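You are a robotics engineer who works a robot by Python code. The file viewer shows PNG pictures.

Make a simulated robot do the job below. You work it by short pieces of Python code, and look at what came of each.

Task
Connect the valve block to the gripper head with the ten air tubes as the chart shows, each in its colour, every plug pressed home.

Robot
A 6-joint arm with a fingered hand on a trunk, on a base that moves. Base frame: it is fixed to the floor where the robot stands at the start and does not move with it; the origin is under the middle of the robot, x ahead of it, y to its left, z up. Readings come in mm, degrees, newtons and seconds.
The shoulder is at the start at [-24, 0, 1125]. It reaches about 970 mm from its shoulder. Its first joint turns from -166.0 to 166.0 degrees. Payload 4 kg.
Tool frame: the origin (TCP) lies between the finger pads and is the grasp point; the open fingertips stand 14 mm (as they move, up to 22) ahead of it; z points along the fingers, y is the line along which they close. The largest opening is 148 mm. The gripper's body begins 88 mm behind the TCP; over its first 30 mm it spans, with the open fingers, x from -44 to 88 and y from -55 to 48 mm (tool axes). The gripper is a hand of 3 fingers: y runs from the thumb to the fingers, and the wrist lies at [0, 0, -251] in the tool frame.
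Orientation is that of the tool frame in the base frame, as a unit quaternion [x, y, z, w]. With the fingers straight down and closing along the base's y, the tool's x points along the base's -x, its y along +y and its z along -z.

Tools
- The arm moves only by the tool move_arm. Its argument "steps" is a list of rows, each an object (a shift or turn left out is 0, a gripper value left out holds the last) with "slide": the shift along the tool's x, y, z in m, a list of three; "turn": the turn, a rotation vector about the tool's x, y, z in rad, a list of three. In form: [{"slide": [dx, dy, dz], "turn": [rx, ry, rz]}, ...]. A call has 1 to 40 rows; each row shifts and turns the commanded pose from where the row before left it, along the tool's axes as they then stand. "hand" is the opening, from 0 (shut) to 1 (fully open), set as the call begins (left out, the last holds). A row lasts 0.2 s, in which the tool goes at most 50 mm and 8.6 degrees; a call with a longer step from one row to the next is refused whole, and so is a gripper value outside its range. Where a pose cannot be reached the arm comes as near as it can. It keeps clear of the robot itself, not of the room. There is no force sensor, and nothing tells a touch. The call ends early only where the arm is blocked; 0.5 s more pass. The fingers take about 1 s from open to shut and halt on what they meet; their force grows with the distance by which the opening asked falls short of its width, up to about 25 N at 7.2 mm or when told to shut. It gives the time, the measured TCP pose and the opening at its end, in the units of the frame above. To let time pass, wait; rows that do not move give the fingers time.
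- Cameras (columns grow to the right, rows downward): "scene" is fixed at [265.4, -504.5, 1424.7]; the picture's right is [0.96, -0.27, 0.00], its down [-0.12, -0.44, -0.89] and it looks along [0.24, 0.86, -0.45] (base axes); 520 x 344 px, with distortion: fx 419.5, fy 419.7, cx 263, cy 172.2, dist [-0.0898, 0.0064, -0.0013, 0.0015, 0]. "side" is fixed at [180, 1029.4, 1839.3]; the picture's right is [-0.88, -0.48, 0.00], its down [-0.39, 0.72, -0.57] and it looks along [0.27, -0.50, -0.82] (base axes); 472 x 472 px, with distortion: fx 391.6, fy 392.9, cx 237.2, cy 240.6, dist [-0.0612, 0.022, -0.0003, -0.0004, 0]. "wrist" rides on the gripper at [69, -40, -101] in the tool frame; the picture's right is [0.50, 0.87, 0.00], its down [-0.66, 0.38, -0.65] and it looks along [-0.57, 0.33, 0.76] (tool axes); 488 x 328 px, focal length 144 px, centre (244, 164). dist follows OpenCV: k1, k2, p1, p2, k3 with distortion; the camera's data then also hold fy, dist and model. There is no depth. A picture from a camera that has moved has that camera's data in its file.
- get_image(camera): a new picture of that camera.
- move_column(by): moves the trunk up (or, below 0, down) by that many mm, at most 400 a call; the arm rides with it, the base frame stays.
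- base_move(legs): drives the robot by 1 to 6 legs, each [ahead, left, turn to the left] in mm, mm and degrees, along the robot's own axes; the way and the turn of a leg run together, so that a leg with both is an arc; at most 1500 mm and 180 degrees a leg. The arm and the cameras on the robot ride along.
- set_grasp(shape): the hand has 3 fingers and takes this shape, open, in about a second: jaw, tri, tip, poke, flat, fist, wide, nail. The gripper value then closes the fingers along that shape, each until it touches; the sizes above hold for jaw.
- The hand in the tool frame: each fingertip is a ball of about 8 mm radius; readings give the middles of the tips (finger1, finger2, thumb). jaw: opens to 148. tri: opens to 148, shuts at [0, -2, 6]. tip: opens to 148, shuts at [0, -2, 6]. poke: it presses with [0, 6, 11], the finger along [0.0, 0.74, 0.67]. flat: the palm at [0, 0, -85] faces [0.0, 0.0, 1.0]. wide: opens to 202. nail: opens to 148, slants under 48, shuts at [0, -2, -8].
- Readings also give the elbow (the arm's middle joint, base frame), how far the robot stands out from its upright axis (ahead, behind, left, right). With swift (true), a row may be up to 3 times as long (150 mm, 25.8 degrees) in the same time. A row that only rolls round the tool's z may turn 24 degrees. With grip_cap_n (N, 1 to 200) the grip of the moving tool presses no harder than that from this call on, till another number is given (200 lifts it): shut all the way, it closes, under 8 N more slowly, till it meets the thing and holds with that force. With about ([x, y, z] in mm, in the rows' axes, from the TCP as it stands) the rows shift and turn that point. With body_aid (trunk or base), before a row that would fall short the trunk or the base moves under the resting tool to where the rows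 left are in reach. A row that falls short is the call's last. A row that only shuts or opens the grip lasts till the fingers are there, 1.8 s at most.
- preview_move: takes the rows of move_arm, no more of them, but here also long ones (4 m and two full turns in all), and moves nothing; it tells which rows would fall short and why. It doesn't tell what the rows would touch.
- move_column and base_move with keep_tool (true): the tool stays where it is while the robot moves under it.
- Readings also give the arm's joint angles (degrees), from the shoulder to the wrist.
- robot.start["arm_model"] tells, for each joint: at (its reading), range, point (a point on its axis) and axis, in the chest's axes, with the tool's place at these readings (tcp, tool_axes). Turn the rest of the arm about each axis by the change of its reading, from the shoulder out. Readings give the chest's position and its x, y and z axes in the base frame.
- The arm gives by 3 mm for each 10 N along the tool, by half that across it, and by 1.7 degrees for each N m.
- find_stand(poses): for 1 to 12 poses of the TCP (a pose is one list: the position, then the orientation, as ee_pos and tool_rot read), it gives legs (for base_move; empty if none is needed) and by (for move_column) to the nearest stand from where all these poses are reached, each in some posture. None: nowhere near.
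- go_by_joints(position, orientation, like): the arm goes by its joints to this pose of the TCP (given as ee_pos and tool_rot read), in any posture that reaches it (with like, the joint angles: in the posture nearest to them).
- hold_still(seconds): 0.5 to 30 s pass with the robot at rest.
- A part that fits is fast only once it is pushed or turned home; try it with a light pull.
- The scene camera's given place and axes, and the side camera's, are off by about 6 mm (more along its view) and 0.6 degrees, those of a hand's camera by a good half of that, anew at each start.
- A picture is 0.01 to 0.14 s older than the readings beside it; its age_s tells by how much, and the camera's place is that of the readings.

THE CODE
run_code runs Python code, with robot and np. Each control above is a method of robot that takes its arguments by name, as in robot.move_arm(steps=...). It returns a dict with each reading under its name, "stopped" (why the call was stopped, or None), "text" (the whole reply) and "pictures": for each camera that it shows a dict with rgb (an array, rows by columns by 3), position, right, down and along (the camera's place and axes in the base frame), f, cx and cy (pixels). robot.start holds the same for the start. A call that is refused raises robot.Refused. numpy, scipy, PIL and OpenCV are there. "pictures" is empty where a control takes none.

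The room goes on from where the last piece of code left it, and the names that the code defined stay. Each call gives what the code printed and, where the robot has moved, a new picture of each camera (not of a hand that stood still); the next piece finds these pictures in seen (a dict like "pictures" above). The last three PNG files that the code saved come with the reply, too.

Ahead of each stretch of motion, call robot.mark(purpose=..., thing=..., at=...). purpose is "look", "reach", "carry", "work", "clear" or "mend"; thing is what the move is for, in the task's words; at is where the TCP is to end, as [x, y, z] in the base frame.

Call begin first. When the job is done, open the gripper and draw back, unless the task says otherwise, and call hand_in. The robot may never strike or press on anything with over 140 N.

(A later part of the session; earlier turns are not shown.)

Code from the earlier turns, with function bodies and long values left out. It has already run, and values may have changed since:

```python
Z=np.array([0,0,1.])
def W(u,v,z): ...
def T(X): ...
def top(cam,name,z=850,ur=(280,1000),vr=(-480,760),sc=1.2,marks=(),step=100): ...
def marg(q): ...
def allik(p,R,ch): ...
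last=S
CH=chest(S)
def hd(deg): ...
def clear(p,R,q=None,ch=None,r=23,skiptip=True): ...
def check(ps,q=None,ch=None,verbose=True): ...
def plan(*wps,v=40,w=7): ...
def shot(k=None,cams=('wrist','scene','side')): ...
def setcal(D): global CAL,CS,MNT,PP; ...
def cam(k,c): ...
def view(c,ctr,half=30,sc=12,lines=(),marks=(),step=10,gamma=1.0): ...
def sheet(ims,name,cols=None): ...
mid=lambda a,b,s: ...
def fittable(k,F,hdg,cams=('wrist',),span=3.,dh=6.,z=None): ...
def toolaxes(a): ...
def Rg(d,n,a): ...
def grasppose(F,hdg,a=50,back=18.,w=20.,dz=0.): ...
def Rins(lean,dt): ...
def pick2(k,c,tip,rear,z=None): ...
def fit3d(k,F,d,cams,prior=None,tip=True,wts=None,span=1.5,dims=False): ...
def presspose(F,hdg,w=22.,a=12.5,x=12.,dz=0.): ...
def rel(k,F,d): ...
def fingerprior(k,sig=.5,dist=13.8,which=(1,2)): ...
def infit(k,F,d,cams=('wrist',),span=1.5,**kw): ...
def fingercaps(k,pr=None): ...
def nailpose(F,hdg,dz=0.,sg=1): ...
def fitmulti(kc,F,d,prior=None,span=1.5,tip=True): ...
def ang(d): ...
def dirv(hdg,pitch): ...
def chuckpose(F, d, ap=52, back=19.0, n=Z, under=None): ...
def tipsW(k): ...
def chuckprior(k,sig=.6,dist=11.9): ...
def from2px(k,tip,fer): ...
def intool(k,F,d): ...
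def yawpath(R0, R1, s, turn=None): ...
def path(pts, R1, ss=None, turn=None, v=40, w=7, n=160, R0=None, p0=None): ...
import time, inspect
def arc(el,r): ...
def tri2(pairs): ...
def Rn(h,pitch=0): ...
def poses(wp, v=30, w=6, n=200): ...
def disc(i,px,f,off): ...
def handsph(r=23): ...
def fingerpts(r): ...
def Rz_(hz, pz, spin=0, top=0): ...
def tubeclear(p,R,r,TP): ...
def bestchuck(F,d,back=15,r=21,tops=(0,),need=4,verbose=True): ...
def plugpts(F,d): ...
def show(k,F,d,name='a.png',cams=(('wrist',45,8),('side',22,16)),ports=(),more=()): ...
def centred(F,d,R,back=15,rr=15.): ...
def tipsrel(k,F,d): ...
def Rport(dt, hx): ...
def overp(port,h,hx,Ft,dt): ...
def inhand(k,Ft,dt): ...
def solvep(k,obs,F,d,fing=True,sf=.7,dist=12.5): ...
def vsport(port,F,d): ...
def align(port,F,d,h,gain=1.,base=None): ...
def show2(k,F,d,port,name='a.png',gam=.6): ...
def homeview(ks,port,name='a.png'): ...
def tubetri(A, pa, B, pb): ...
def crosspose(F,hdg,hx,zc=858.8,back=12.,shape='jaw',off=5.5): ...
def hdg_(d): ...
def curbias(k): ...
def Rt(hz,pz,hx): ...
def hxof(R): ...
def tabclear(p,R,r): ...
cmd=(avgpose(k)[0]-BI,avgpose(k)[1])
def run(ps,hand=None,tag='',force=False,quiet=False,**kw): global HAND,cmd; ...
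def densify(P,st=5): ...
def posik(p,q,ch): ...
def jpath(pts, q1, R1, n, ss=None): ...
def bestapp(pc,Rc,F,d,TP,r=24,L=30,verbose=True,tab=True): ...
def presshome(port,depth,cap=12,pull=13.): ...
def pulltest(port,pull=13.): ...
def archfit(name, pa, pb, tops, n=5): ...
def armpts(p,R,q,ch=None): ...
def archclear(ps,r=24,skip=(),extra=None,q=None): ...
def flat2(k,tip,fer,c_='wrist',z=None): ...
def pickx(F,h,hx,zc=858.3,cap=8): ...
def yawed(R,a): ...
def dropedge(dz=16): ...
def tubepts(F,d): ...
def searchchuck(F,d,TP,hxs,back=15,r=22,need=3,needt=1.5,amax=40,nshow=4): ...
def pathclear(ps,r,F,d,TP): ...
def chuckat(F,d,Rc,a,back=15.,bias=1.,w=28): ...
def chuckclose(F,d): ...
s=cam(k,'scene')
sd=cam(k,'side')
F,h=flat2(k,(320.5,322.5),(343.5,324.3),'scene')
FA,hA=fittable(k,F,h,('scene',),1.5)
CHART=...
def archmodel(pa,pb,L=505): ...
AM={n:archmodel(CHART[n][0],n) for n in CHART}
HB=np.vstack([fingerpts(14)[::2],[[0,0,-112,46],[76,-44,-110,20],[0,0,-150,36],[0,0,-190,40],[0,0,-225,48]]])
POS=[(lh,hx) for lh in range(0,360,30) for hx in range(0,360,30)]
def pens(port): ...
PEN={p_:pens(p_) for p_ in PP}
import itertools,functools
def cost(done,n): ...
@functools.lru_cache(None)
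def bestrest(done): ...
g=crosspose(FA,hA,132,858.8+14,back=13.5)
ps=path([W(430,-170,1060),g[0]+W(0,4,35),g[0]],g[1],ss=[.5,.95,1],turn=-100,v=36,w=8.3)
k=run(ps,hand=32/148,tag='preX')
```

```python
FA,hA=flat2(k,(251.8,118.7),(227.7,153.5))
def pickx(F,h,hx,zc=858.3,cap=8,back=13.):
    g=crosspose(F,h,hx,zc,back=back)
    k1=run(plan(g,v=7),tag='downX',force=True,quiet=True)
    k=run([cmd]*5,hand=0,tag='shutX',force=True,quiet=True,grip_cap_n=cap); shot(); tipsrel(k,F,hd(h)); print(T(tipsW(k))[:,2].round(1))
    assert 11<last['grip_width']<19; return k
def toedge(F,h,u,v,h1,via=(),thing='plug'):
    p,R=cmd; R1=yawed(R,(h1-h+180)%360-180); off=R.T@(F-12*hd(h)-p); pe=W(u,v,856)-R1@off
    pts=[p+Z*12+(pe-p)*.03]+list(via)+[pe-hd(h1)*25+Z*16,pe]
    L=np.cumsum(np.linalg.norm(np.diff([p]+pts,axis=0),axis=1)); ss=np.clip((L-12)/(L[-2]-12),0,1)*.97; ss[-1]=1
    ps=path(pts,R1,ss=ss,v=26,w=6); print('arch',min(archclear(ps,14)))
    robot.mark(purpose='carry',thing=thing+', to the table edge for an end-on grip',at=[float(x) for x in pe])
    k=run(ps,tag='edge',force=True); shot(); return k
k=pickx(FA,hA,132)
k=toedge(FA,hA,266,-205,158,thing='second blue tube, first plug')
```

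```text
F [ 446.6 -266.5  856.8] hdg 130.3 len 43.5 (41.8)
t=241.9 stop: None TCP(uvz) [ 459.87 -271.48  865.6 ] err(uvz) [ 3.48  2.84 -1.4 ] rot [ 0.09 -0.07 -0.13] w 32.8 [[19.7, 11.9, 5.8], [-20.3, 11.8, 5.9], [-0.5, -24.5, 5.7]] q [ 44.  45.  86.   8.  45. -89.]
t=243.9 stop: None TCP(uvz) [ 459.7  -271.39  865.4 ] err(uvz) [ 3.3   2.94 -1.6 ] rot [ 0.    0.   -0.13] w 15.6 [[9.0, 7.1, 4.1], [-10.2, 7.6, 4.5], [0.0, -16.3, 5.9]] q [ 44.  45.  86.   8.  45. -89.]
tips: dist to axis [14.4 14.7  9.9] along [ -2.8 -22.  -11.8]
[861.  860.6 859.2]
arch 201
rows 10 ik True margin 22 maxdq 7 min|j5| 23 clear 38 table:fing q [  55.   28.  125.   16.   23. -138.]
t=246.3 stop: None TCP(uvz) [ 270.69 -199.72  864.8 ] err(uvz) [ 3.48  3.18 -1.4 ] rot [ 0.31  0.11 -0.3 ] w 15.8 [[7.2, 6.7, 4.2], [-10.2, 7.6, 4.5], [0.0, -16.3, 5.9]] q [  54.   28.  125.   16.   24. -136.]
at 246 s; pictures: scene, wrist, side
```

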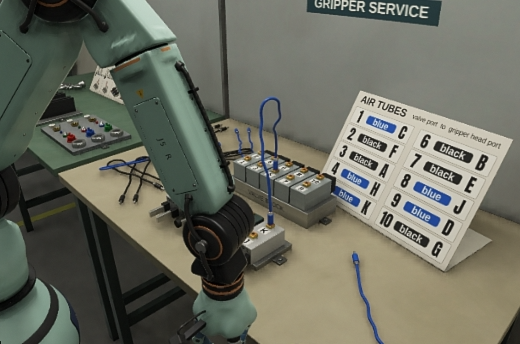

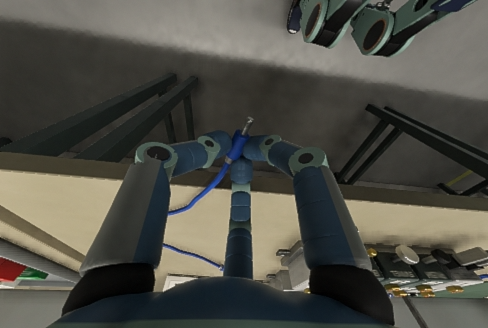

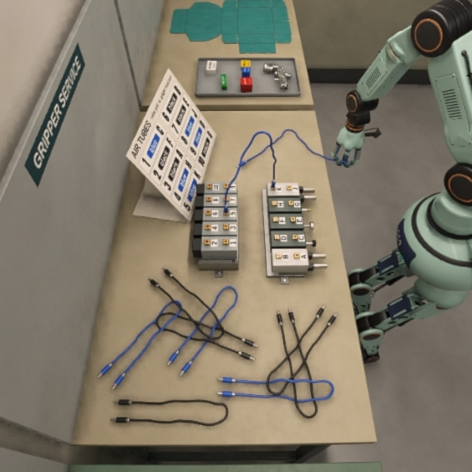

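```python
k=dropedge(); time.sleep(.8); shot()
sheet([view(cam(k,'wrist'),(245,140),50,9,gamma=.7),view(cam(k,'side'),(338,165),25,18)],'a.png')
```

```text
t=247.2 stop: None TCP(uvz) [ 271.45 -199.8   849.1 ] err(uvz) [ 4.24  3.1  -1.1 ] rot [ 0.31  0.11 -0.3 ] w 13.2 [[5.7, 3.3, 2.5], [-7.0, 3.7, 4.1], [0.3, -9.6, 3.3]] q [  54.   31.  125.   17.   21. -138.]
t=248.2 stop: None TCP(uvz) [ 271.36 -199.75  849.2 ] err(uvz) [ 4.15  3.15 -1.  ] rot [ 0.31  0.11 -0.3 ] w 43.0 [[26.0, 15.6, 6.1], [-26.7, 14.7, 5.8], [-0.2, -29.8, 5.9]] q [  54.   31.  125.   17.   21. -138.]
at 248 s; pictures: scene, wrist, side, a.png
```

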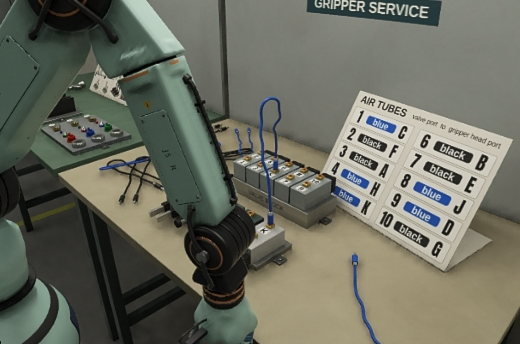

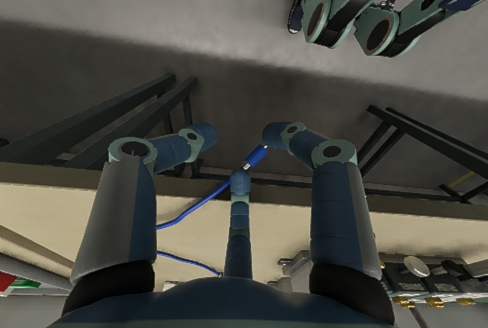

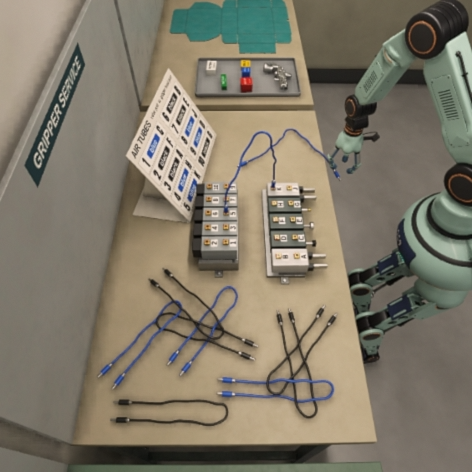

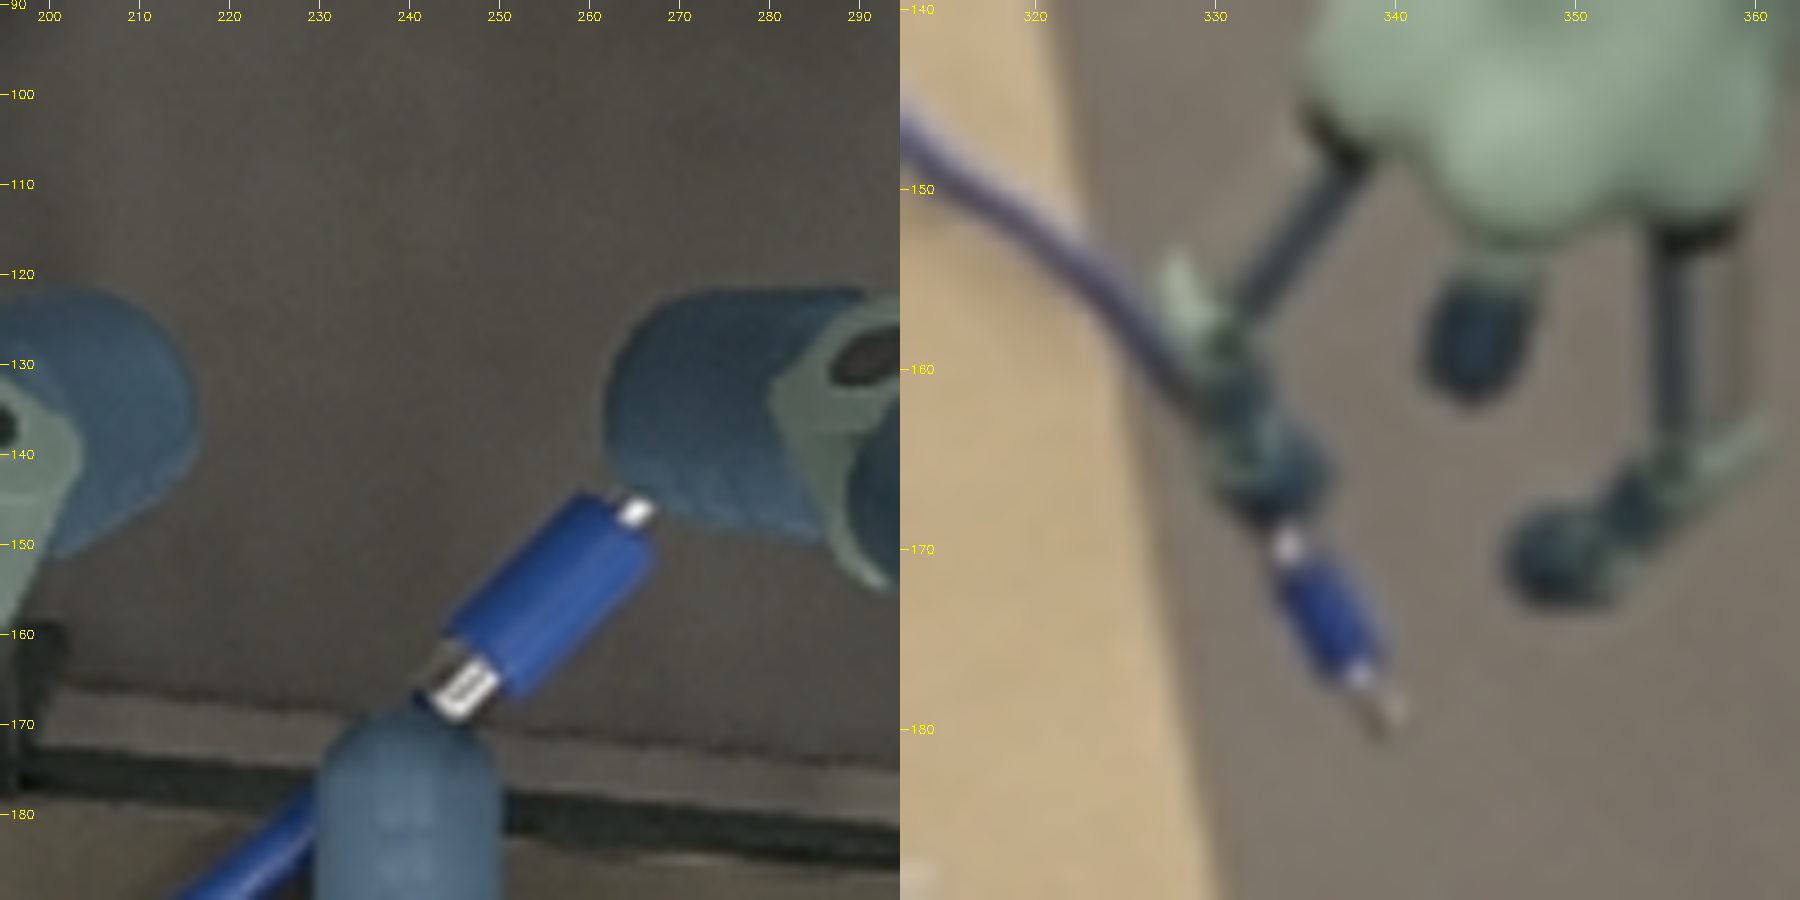

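```python
FA,dA=solvep(k,[('wrist','front',(263.2,147.7)),('wrist','rear',(248.3,163.2)),('wrist','end',(243.5,168.2)),('side','front',(337.6,176.5),.5),('side','fer',(334,169.7),.5),('side','tip',(339.7,180),.7)],W(290,-175,820),dirv(125,-30),fing=False); print(T(FA),ang(dA)); tipsrel(k,FA,dA)
TPA=tubepts(FA,dA)
res=searchchuck(FA,dA,TPA,range(140,215,6),nshow=6)
for x in res[:3]:
    R=Rt(*x[2:5]); print([q.round() for q in allik(FA-15*dA-6*R[:,2],R,CH)])
```

```text
res [-0.2  0.3 -0.4  0.4  0.3 -0.3  0.6  0.4  0.4  0.6  0.1  0.1]
[ 283.64 -172.29  812.18] hdg 129.4 pitch -36.4
tips: dist to axis [43.1  7.1 53.8] along [ -3.7 -41.5 -39.5]
score a hz pz hx tab tube az
[[ 18.  21. 104. -46. 206.   4.  13.  30.]
 [ 19.  22. 104. -49. 206.   4.  12.  37.]
 [ 19.  22. 104. -49. 200.   3.  13.  31.]
 [ 20.  24.  99. -40. 206.   7.  12.  16.]
 [ 20.  24.  99. -43. 206.   7.  12.  23.]
 [ 20.  24. 104. -52. 206.   5.  11.  43.]]
[array([ 57.,  57.,  86.,  18.,  77., 174.]), array([  57.,   57.,   86., -162.,  -77.,   -6.])]
[array([ 57.,  55.,  89.,  18.,  73., 173.]), array([  57.,   55.,   89., -162.,  -73.,   -7.])]
[array([ 57.,  55.,  89.,  18.,  73., 179.]), array([  57.,   55.,   89., -162.,  -73.,   -1.])]
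at 248 s; pictures: none, as the robot has not moved
```

```python
def reachable(res,F,d,n=4,mg=4):
    out=[]
    for x in res:
        R=Rt(*x[2:5]); qs=[q for q in allik(F-15*d-6*R[:,2],R,CH) if marg(q).min()>mg and abs(q[3])<120]
        if qs: out.append(x); print(np.round(x[1:]).astype(int),qs[0].round())
        if len(out)>=n: break
    return out
o=reachable([x for x in res if x[4]<=194],FA,dA)
res2=searchchuck(FA,dA,TPA,range(56,110,6),nshow=0); o=reachable(res2,FA,dA)
```

```text
score a hz pz hx tab tube az
[]
[ 21 104 -46  86   4  13 270] [ 57.  57.  86.  18.  77. -66.]
[ 22 104 -49  86   4  12 277] [ 57.  55.  89.  18.  73. -67.]
[ 22 104 -49  80   3  13 271] [ 57.  55.  89.  18.  73. -61.]
[ 24  99 -40  86   7  12 256] [ 59.  61.  82.  21.  84. -70.]
at 248 s; pictures: none, as the robot has not moved
```

```python
Rc=Rt(104,-47,86); BI=W(3.2,3,-2); pc=centred(FA,dA,Rc,15)-BI
a=bestapp(pc,Rc,FA,dA,TPA,r=27,L=24)
wp=[(cmd[0]+W(-8,0,12),mid(cmd[1],Rc,.12)),(pc+a*34+Z*14,mid(cmd[1],Rc,.7)),(pc+a*22,Rc)]
ps=poses(wp,v=20,w=7.5); print([pathclear([x],29.5,FA,dA,TPA).tolist() for x in ps[:4]],pathclear(ps[2:],29.5,FA,dA,TPA))
assert pathclear(ps[2:],29.5,FA,dA,TPA).min()>2
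robot.mark(purpose='reach',thing='second blue tube, first plug',at=[float(x) for x in pc])
kA0=k; k=run(ps,tag='preC',force=True); shot(); show(k,FA,dA,cams=(('wrist',40,11),('side',20,22)))
```

```text
[[  8.5 180.   10.    8.2  16.1   8.2]
 [  7.9 195.   30.    7.7  13.6   7.8]
 [  7.7 195.   20.    7.9  14.3   7.4]]
[[20.7, 5.5, 3.9], [25.3, 11.2, 9.4], [24.8, 10.5, 8.4], [23.6, 9.4, 6.6]] [19.   5.   3.4]
rows 13 ik True margin 23 maxdq 10 min|j5| 25 clear 23 table:fing q [ 60.  55.  90.  17.  75. -69.]
t=251.3 stop: None TCP(uvz) [ 270.15 -185.77  828.9 ] err(uvz) [ 3.18  2.99 -2.61] rot [ 0.05 -0.11 -0.06] w 43.2 [[26.0, 15.6, 6.1], [-26.7, 14.7, 5.8], [-0.2, -29.8, 5.9]] q [ 59.  55.  90.  17.  74. -68.]
at 251 s; pictures: scene, wrist, side, a.png
```

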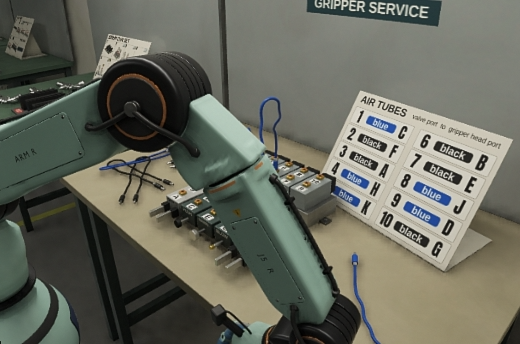

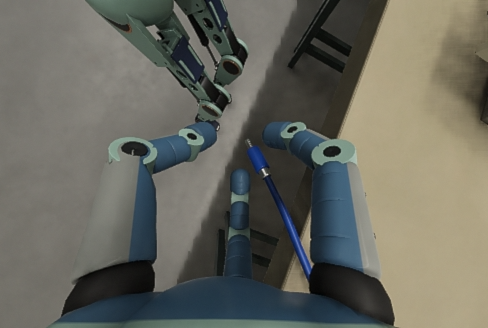

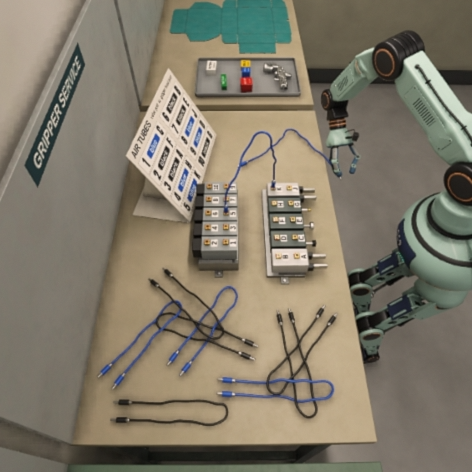

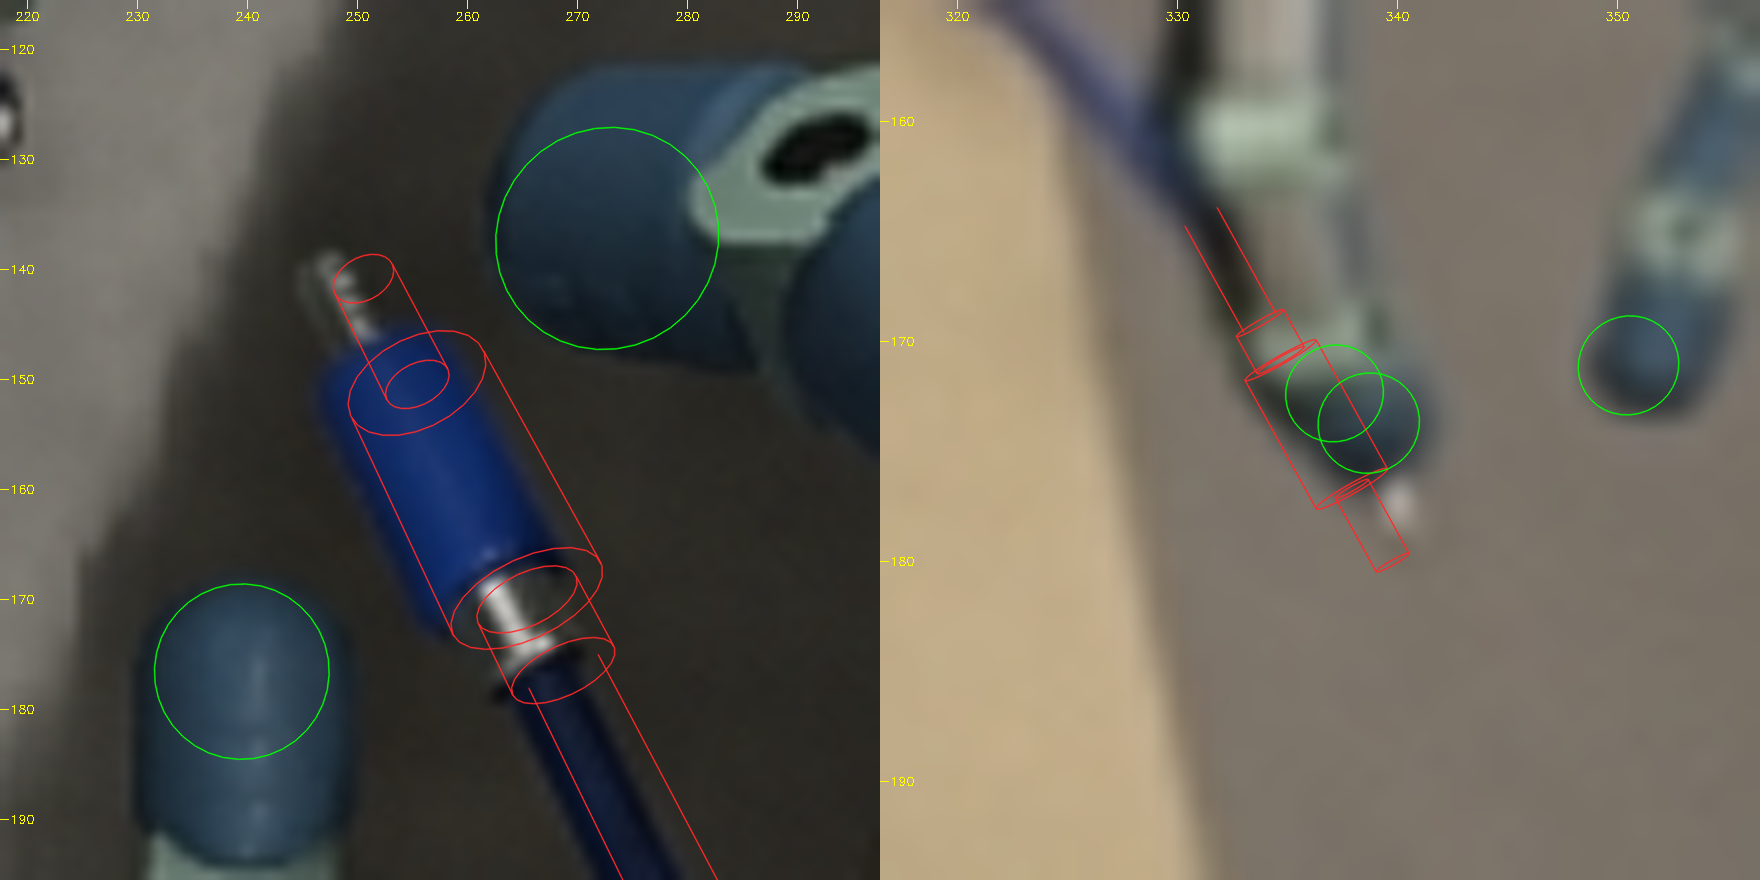

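```python
FA,dA=solvep(k,[('wrist','tip',(246.8,140.6)),('wrist','front',(252.2,150.2)),('wrist','rear',(262.6,169.6)),('wrist','end',(266,176.6)),('side','tip',(340.4,178.5),.5)],FA,dA,fing=False); print(T(FA),ang(dA))
def chuckclose(F,d,cap=5,n=6):
    k=run([cmd]*n,hand=0,tag='chuck',force=True,quiet=True,grip_cap_n=cap); shot(); tipsrel(k,F,d); return k
BI=curbias(k); k1=chuckat(FA,dA,Rc,a,back=14.); k=k1
show(k,FA,dA,cams=(('wrist',40,11),('side',20,22)))
```

```text
res [ 0.4  0.2 -0.2 -0.  -0.1  0.5  0.1 -0.4  1.1  0.3]
[ 279.79 -174.38  817.23] hdg 130.4 pitch -38.8
t=252.6 stop: None TCP(uvz) [ 288.58 -187.86  831.2 ] err(uvz) [ 3.47  1.95 -1.89] rot [-0.05 -0.16 -0.07] w 28.6 [[19.0, 11.4, 5.4], [-18.6, 10.5, 6.0], [-1.0, -21.5, 5.6]] q [ 58.  55.  88.  18.  76. -67.]
tips: dist to axis [22.  20.7 20.2] along [-20.4 -18.4  -7.8]
at 253 s; pictures: scene, wrist, side, a.png
```

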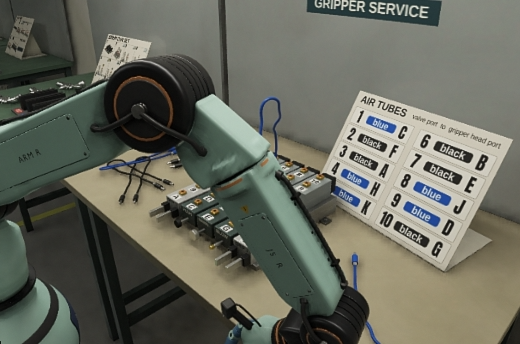

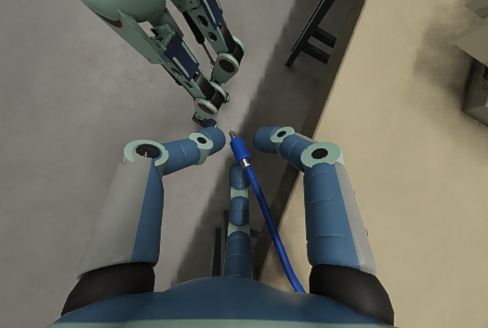

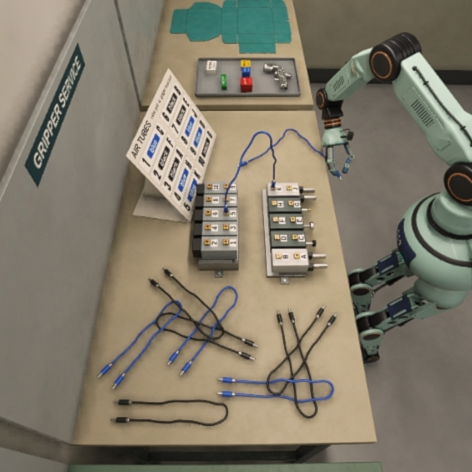

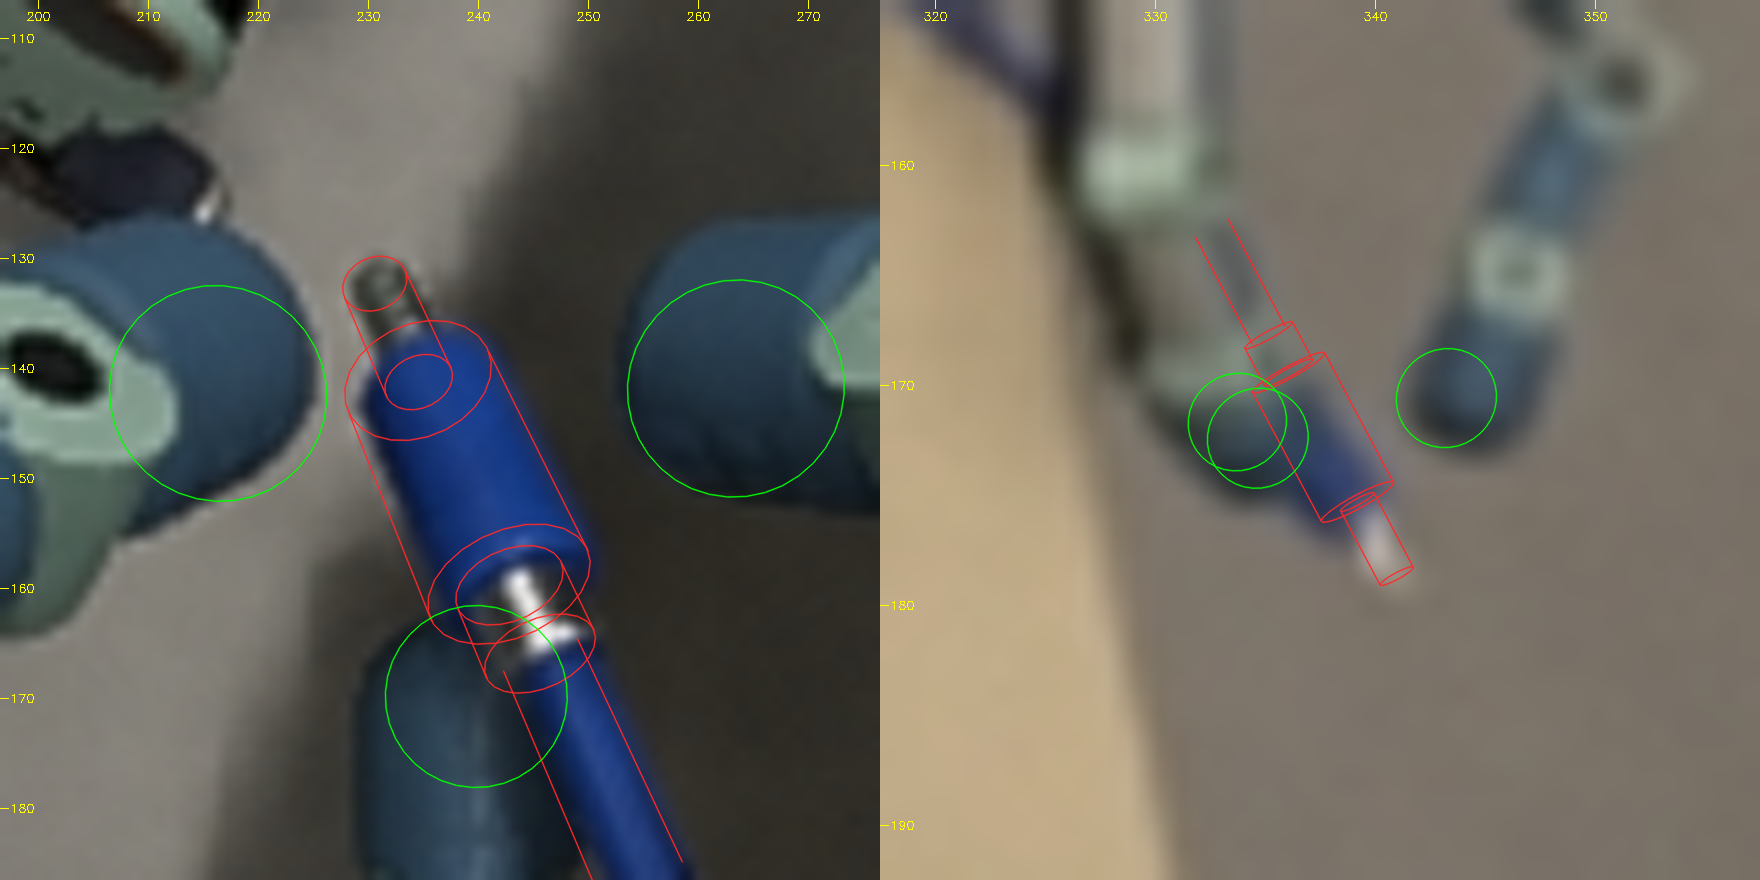

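```python
p,R=cmd; p=p+dA*1.3
k=run([(p,R)]*6,hand=0,tag='chuck',force=True,quiet=True,grip_cap_n=7.5); shot(); tipsrel(k,FA,dA)
show(k,FA,dA,cams=(('wrist',30,14),))
```

```text
t=254.1 stop: None TCP(uvz) [ 288.11 -185.64  830.3 ] err(uvz) [ 3.65  3.39 -1.98] rot [-0.05 -0.16 -0.07] w 9.6 [[10.6, 5.9, 6.7], [-11.7, 6.3, 5.8], [0.6, -9.5, 4.8]] q [ 58.  55.  88.  18.  76. -67.]
tips: dist to axis [12.7 12.5  9.3] along [-15.5 -15.8 -11.4]
at 254 s; pictures: scene, wrist, side, a.png
```

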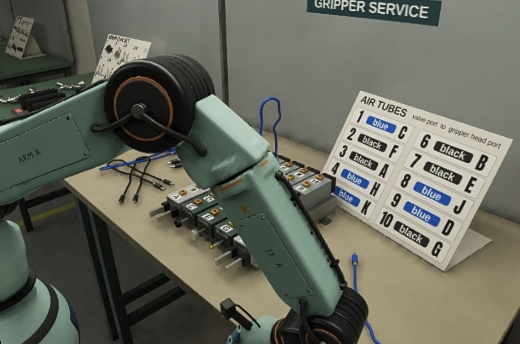

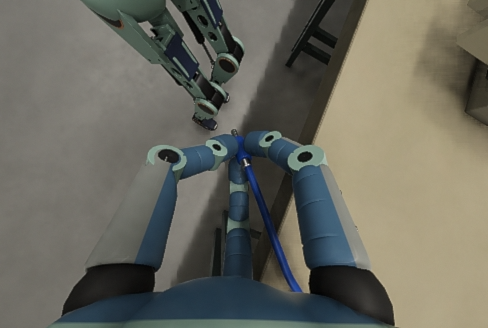

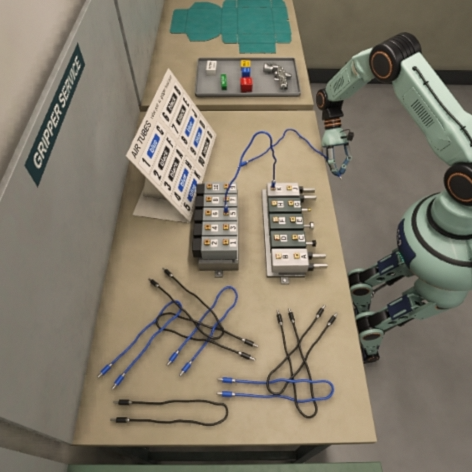

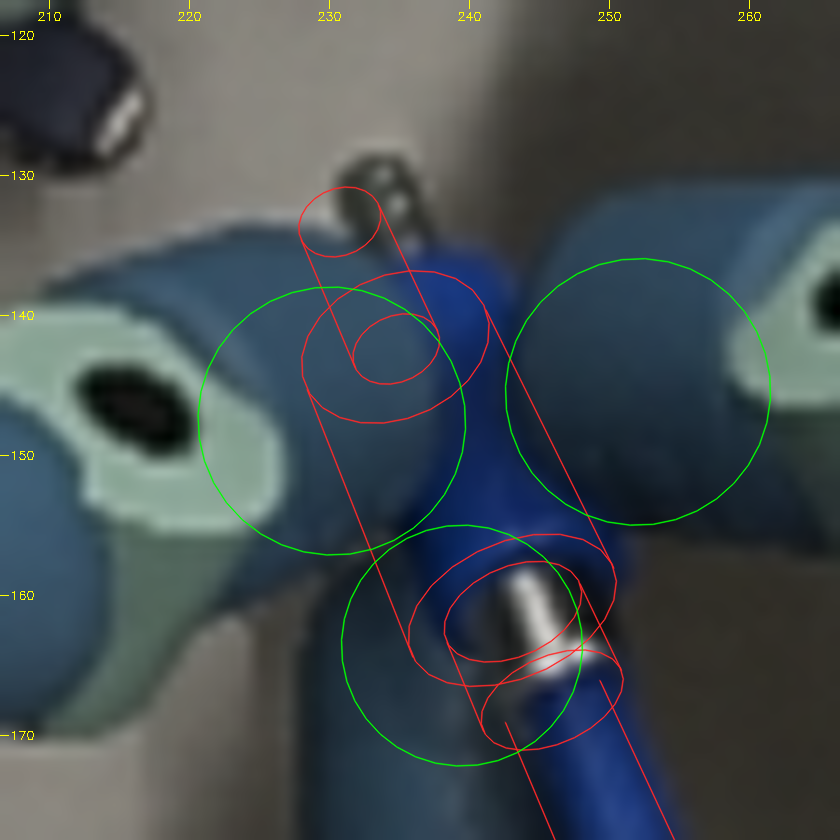

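```python
F,d=solvep(k,[('wrist','fer',(244.8,162.3)),('wrist','tip',(233.3,131)),('wrist','front',(237.2,140.5),.8)],FA,dA,dist=12.); Ft,dt=intool(k,F,d); tipsrel(k,F,d)
BI=W(1.8,1.5,-2.4)
for hx in (320,335,345,360,380):
    g=overp('H',10,hx,Ft,dt); q=[q for q in allik(*g,CH) if q[4]>0][0]; print(hx,archclear([g,(g[0]-Z*24,g[1])],14,q=q),q.round(),ang(-g[1][:,2]))
g=overp('H',10,345,Ft,dt); R0=cmd[1]
ps=path([cmd[0]+W(-2,0,45),W(345,-130,935),W(400,-10,972),W(465,62,980),g[0]+W(-22,22,16),g[0]],g[1],ss=[.02,.25,.6,.9,1,1],turn=-101,v=28,w=6); check(ps); print(archclear(ps,14))
```

```text
res [ 0.2  0.   0.3  0.1 -0.5 -0.3  0.2 -0.1 -0.1 -0.3]
in tool F [-0.25 -3.49 22.52] d [ 0.02 -0.33  0.94] a' 71 az -86
tips: dist to axis [11.8 11.6 11.6] along [-17.8 -19.3 -14.7]
320 [0, -2] [  4.  32.  89. -16.  64. 135.] hdg 46.2 pitch 70.7
335 [1, 15] [  2.  30.  94. -20.  59. 125.] hdg 61.2 pitch 70.7
345 [8, 20] [  2.  28.  97. -22.  55. 118.] hdg 71.2 pitch 70.7
360 [18, 25] [  1.  25. 102. -26.  48. 107.] hdg 86.2 pitch 70.7
380 [20, 27] [  2.  22. 109. -30.  39.  91.] hdg 106.2 pitch 70.7
rows 25 ik True margin 29 maxdq 12 min|j5| 48 clear 14 table:fing q [  2.  28.  97. -22.  55. 118.]
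[253, 252, 239, 217, 196, 175, 157, 140, 125, 112, 100, 87, 78, 71, 68, 64, 61, 59, 57, 54, 45, 37, 23, 11, 8]
at 254 s; pictures: none, as the robot has not moved
```

```python
g=overp('H',10,352,Ft,dt)
ps=path([cmd[0]+W(-2,0,45),W(345,-130,935),W(400,-10,972),W(465,62,980),g[0]+W(-22,22,14),g[0]],g[1],ss=[.02,.25,.6,.9,1,1],turn=-94,v=30,w=6.5); print(min(archclear(ps,14)))
robot.mark(purpose='carry',thing='second blue tube plug to head port H',at=[float(x) for x in g[0]])
k=run(ps,tag='hoverH',force=True,grip_cap_n=9); shot()
F,d=inhand(k,Ft,dt); vsport('H',F,d); show2(k,F,d,'H')
```

```text
17
rows 22 ik True margin 28 maxdq 13 min|j5| 46 clear 14 table:fing q [  1.  27. 100. -24.  52. 113.]
t=259.0 stop: None TCP(uvz) [542.03  35.94 960.4 ] err(uvz) [ 4.47  1.59 -2.03] rot [ 0.12 -0.2  -0.22] w 9.7 [[12.1, 5.9, 6.2], [-12.5, 6.5, 5.6], [0.7, -7.6, 4.1]] q [  1.  28.  99. -24.  52. 113.]
tip end - port (uvz) [ 2.1  0.9 10.7] tilt uv deg [0.1 0.1]
at 259 s; pictures: scene, wrist, side, a.png
```

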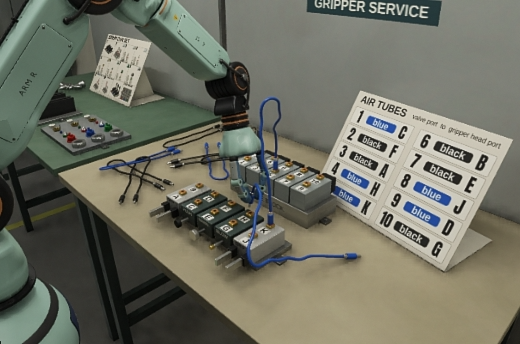

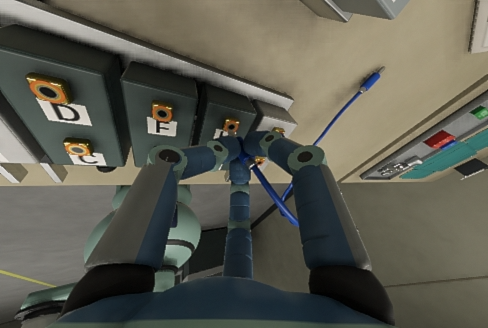

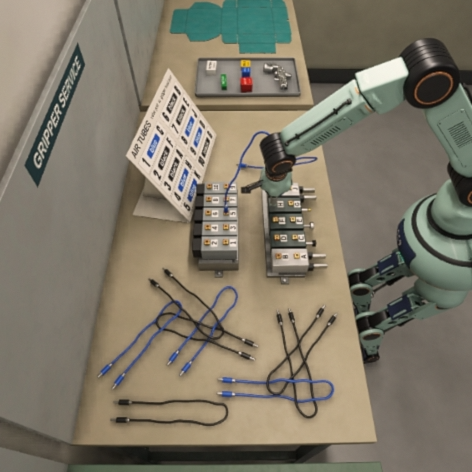

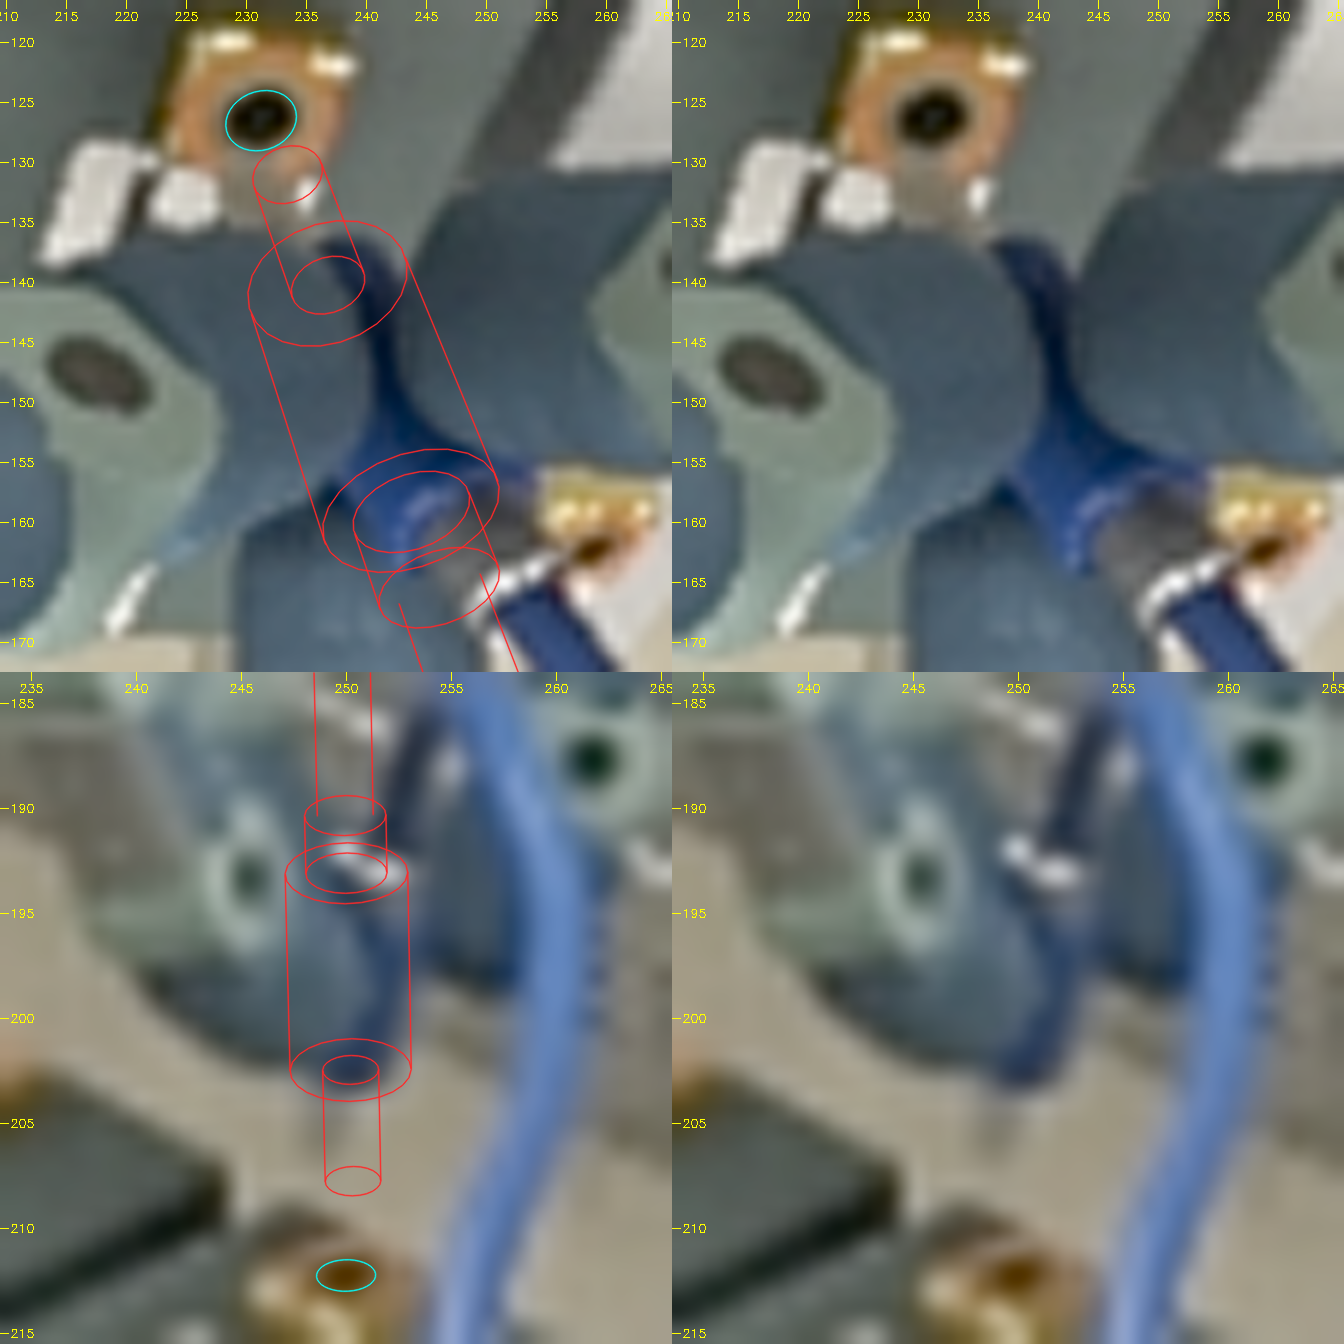

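```python
F,d=solvep(k,[('wrist','front',(235.6,141.3),.7),('wrist','tip',(231,132),.8),('wrist','rear',(248,160.3)),('wrist','end',(252,166.3)),('scene','front',(249.5,201.8),(.3,.5)),('scene','end',(251.3,192.3),(.3,.5)),('scene','tip',(248.7,206),(.3,.7))],F,d,dist=11.8,sf=1.2)
vsport('H',F,d); Ft,dt=intool(k,F,d); tipsrel(k,F,d); show2(k,F,d,'H')
g=align('H',F,d,2.5); print(allik(*g,CH),archclear([g,(g[0]-Z*17,g[1])],14),clear(g[0]-Z*17,g[1],r=13))
```

```text
res [ 0.3 -0.1 -1.6 -0.4  0.   0.  -0.1  0.3  0.5  0.7  0.7 -1.7  0.4  1.1  0.6 -0.7  0.1  0.6]
tip end - port (uvz) [ 1.4  4.9 11.7] tilt uv deg [ 0.4 13. ]
in tool F [-1.17 -4.   21.61] d [-0.01 -0.53  0.85] a' 58 az -91
tips: dist to axis [13.1 11.5 12.5] along [-18.4 -19.1 -12.9]
[array([ -4.79,  30.5 , 100.14, -39.19,  56.75, 129.69]), array([ -4.78,  30.51, 100.12, 140.81, -56.76, -50.32])] [39, 41] (np.float64(20.73948411353149), 'head:fing')
at 259 s; pictures: a.png
```

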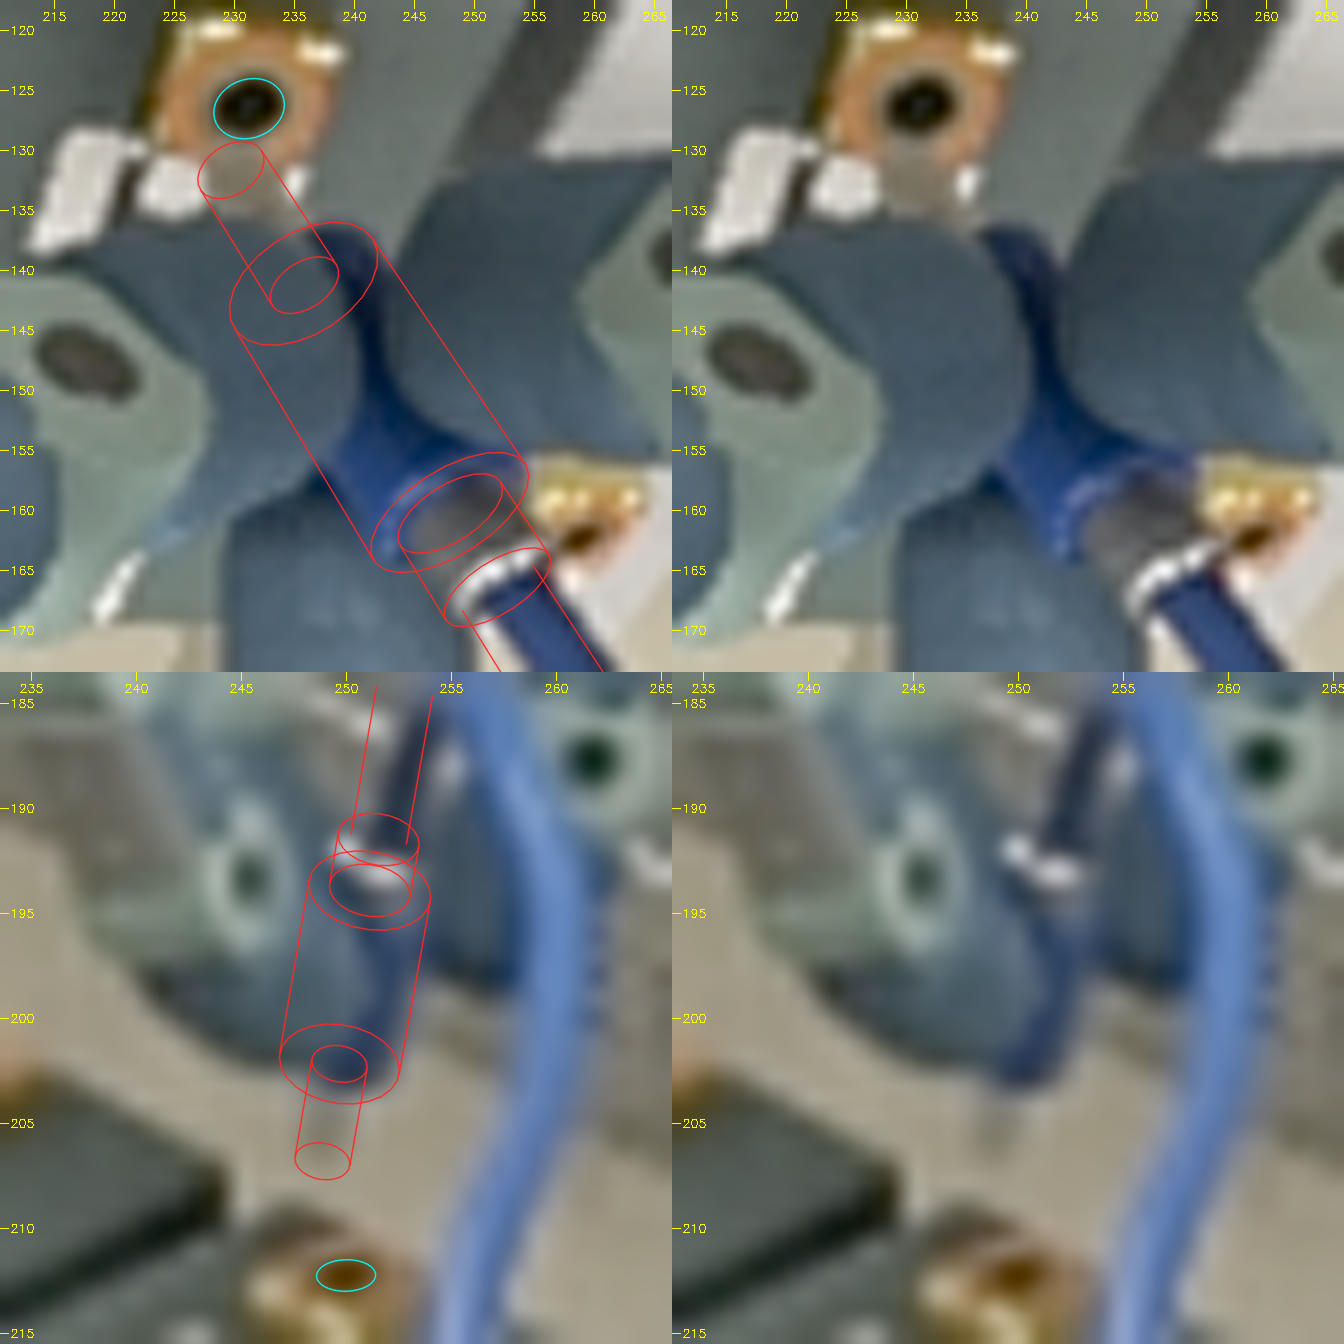

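```python
g=align('H',F,d,2.5,gain=.85)
robot.mark(purpose='work',thing='second blue tube plug into head port H',at=[float(x) for x in g[0]-Z*17])
k=run(plan(g,v=6,w=4.5),tag='alignH',force=True,quiet=True); shot(); BI0=curbias(k); print(T(BI0))
F,d=inhand(k,Ft,dt); vsport('H',F,d); show2(k,F,d,'H')
```

```text
t=260.6 stop: None TCP(uvz) [539.52  37.8  951.3 ] err(uvz) [ 3.17  1.25 -1.69] rot [ 0.27 -0.09 -0.31] w 8.9 [[10.0, 6.5, 5.9], [-12.0, 6.9, 5.7], [-0.3, -8.5, 5.4]] q [ -4.  30.  99. -37.  56. 127.]
[ 3.55  1.68 -1.48]
tip end - port (uvz) [-0.4 -0.2  3.2] tilt uv deg [-0.   2.2]
at 261 s; pictures: scene, wrist, side, a.png
```

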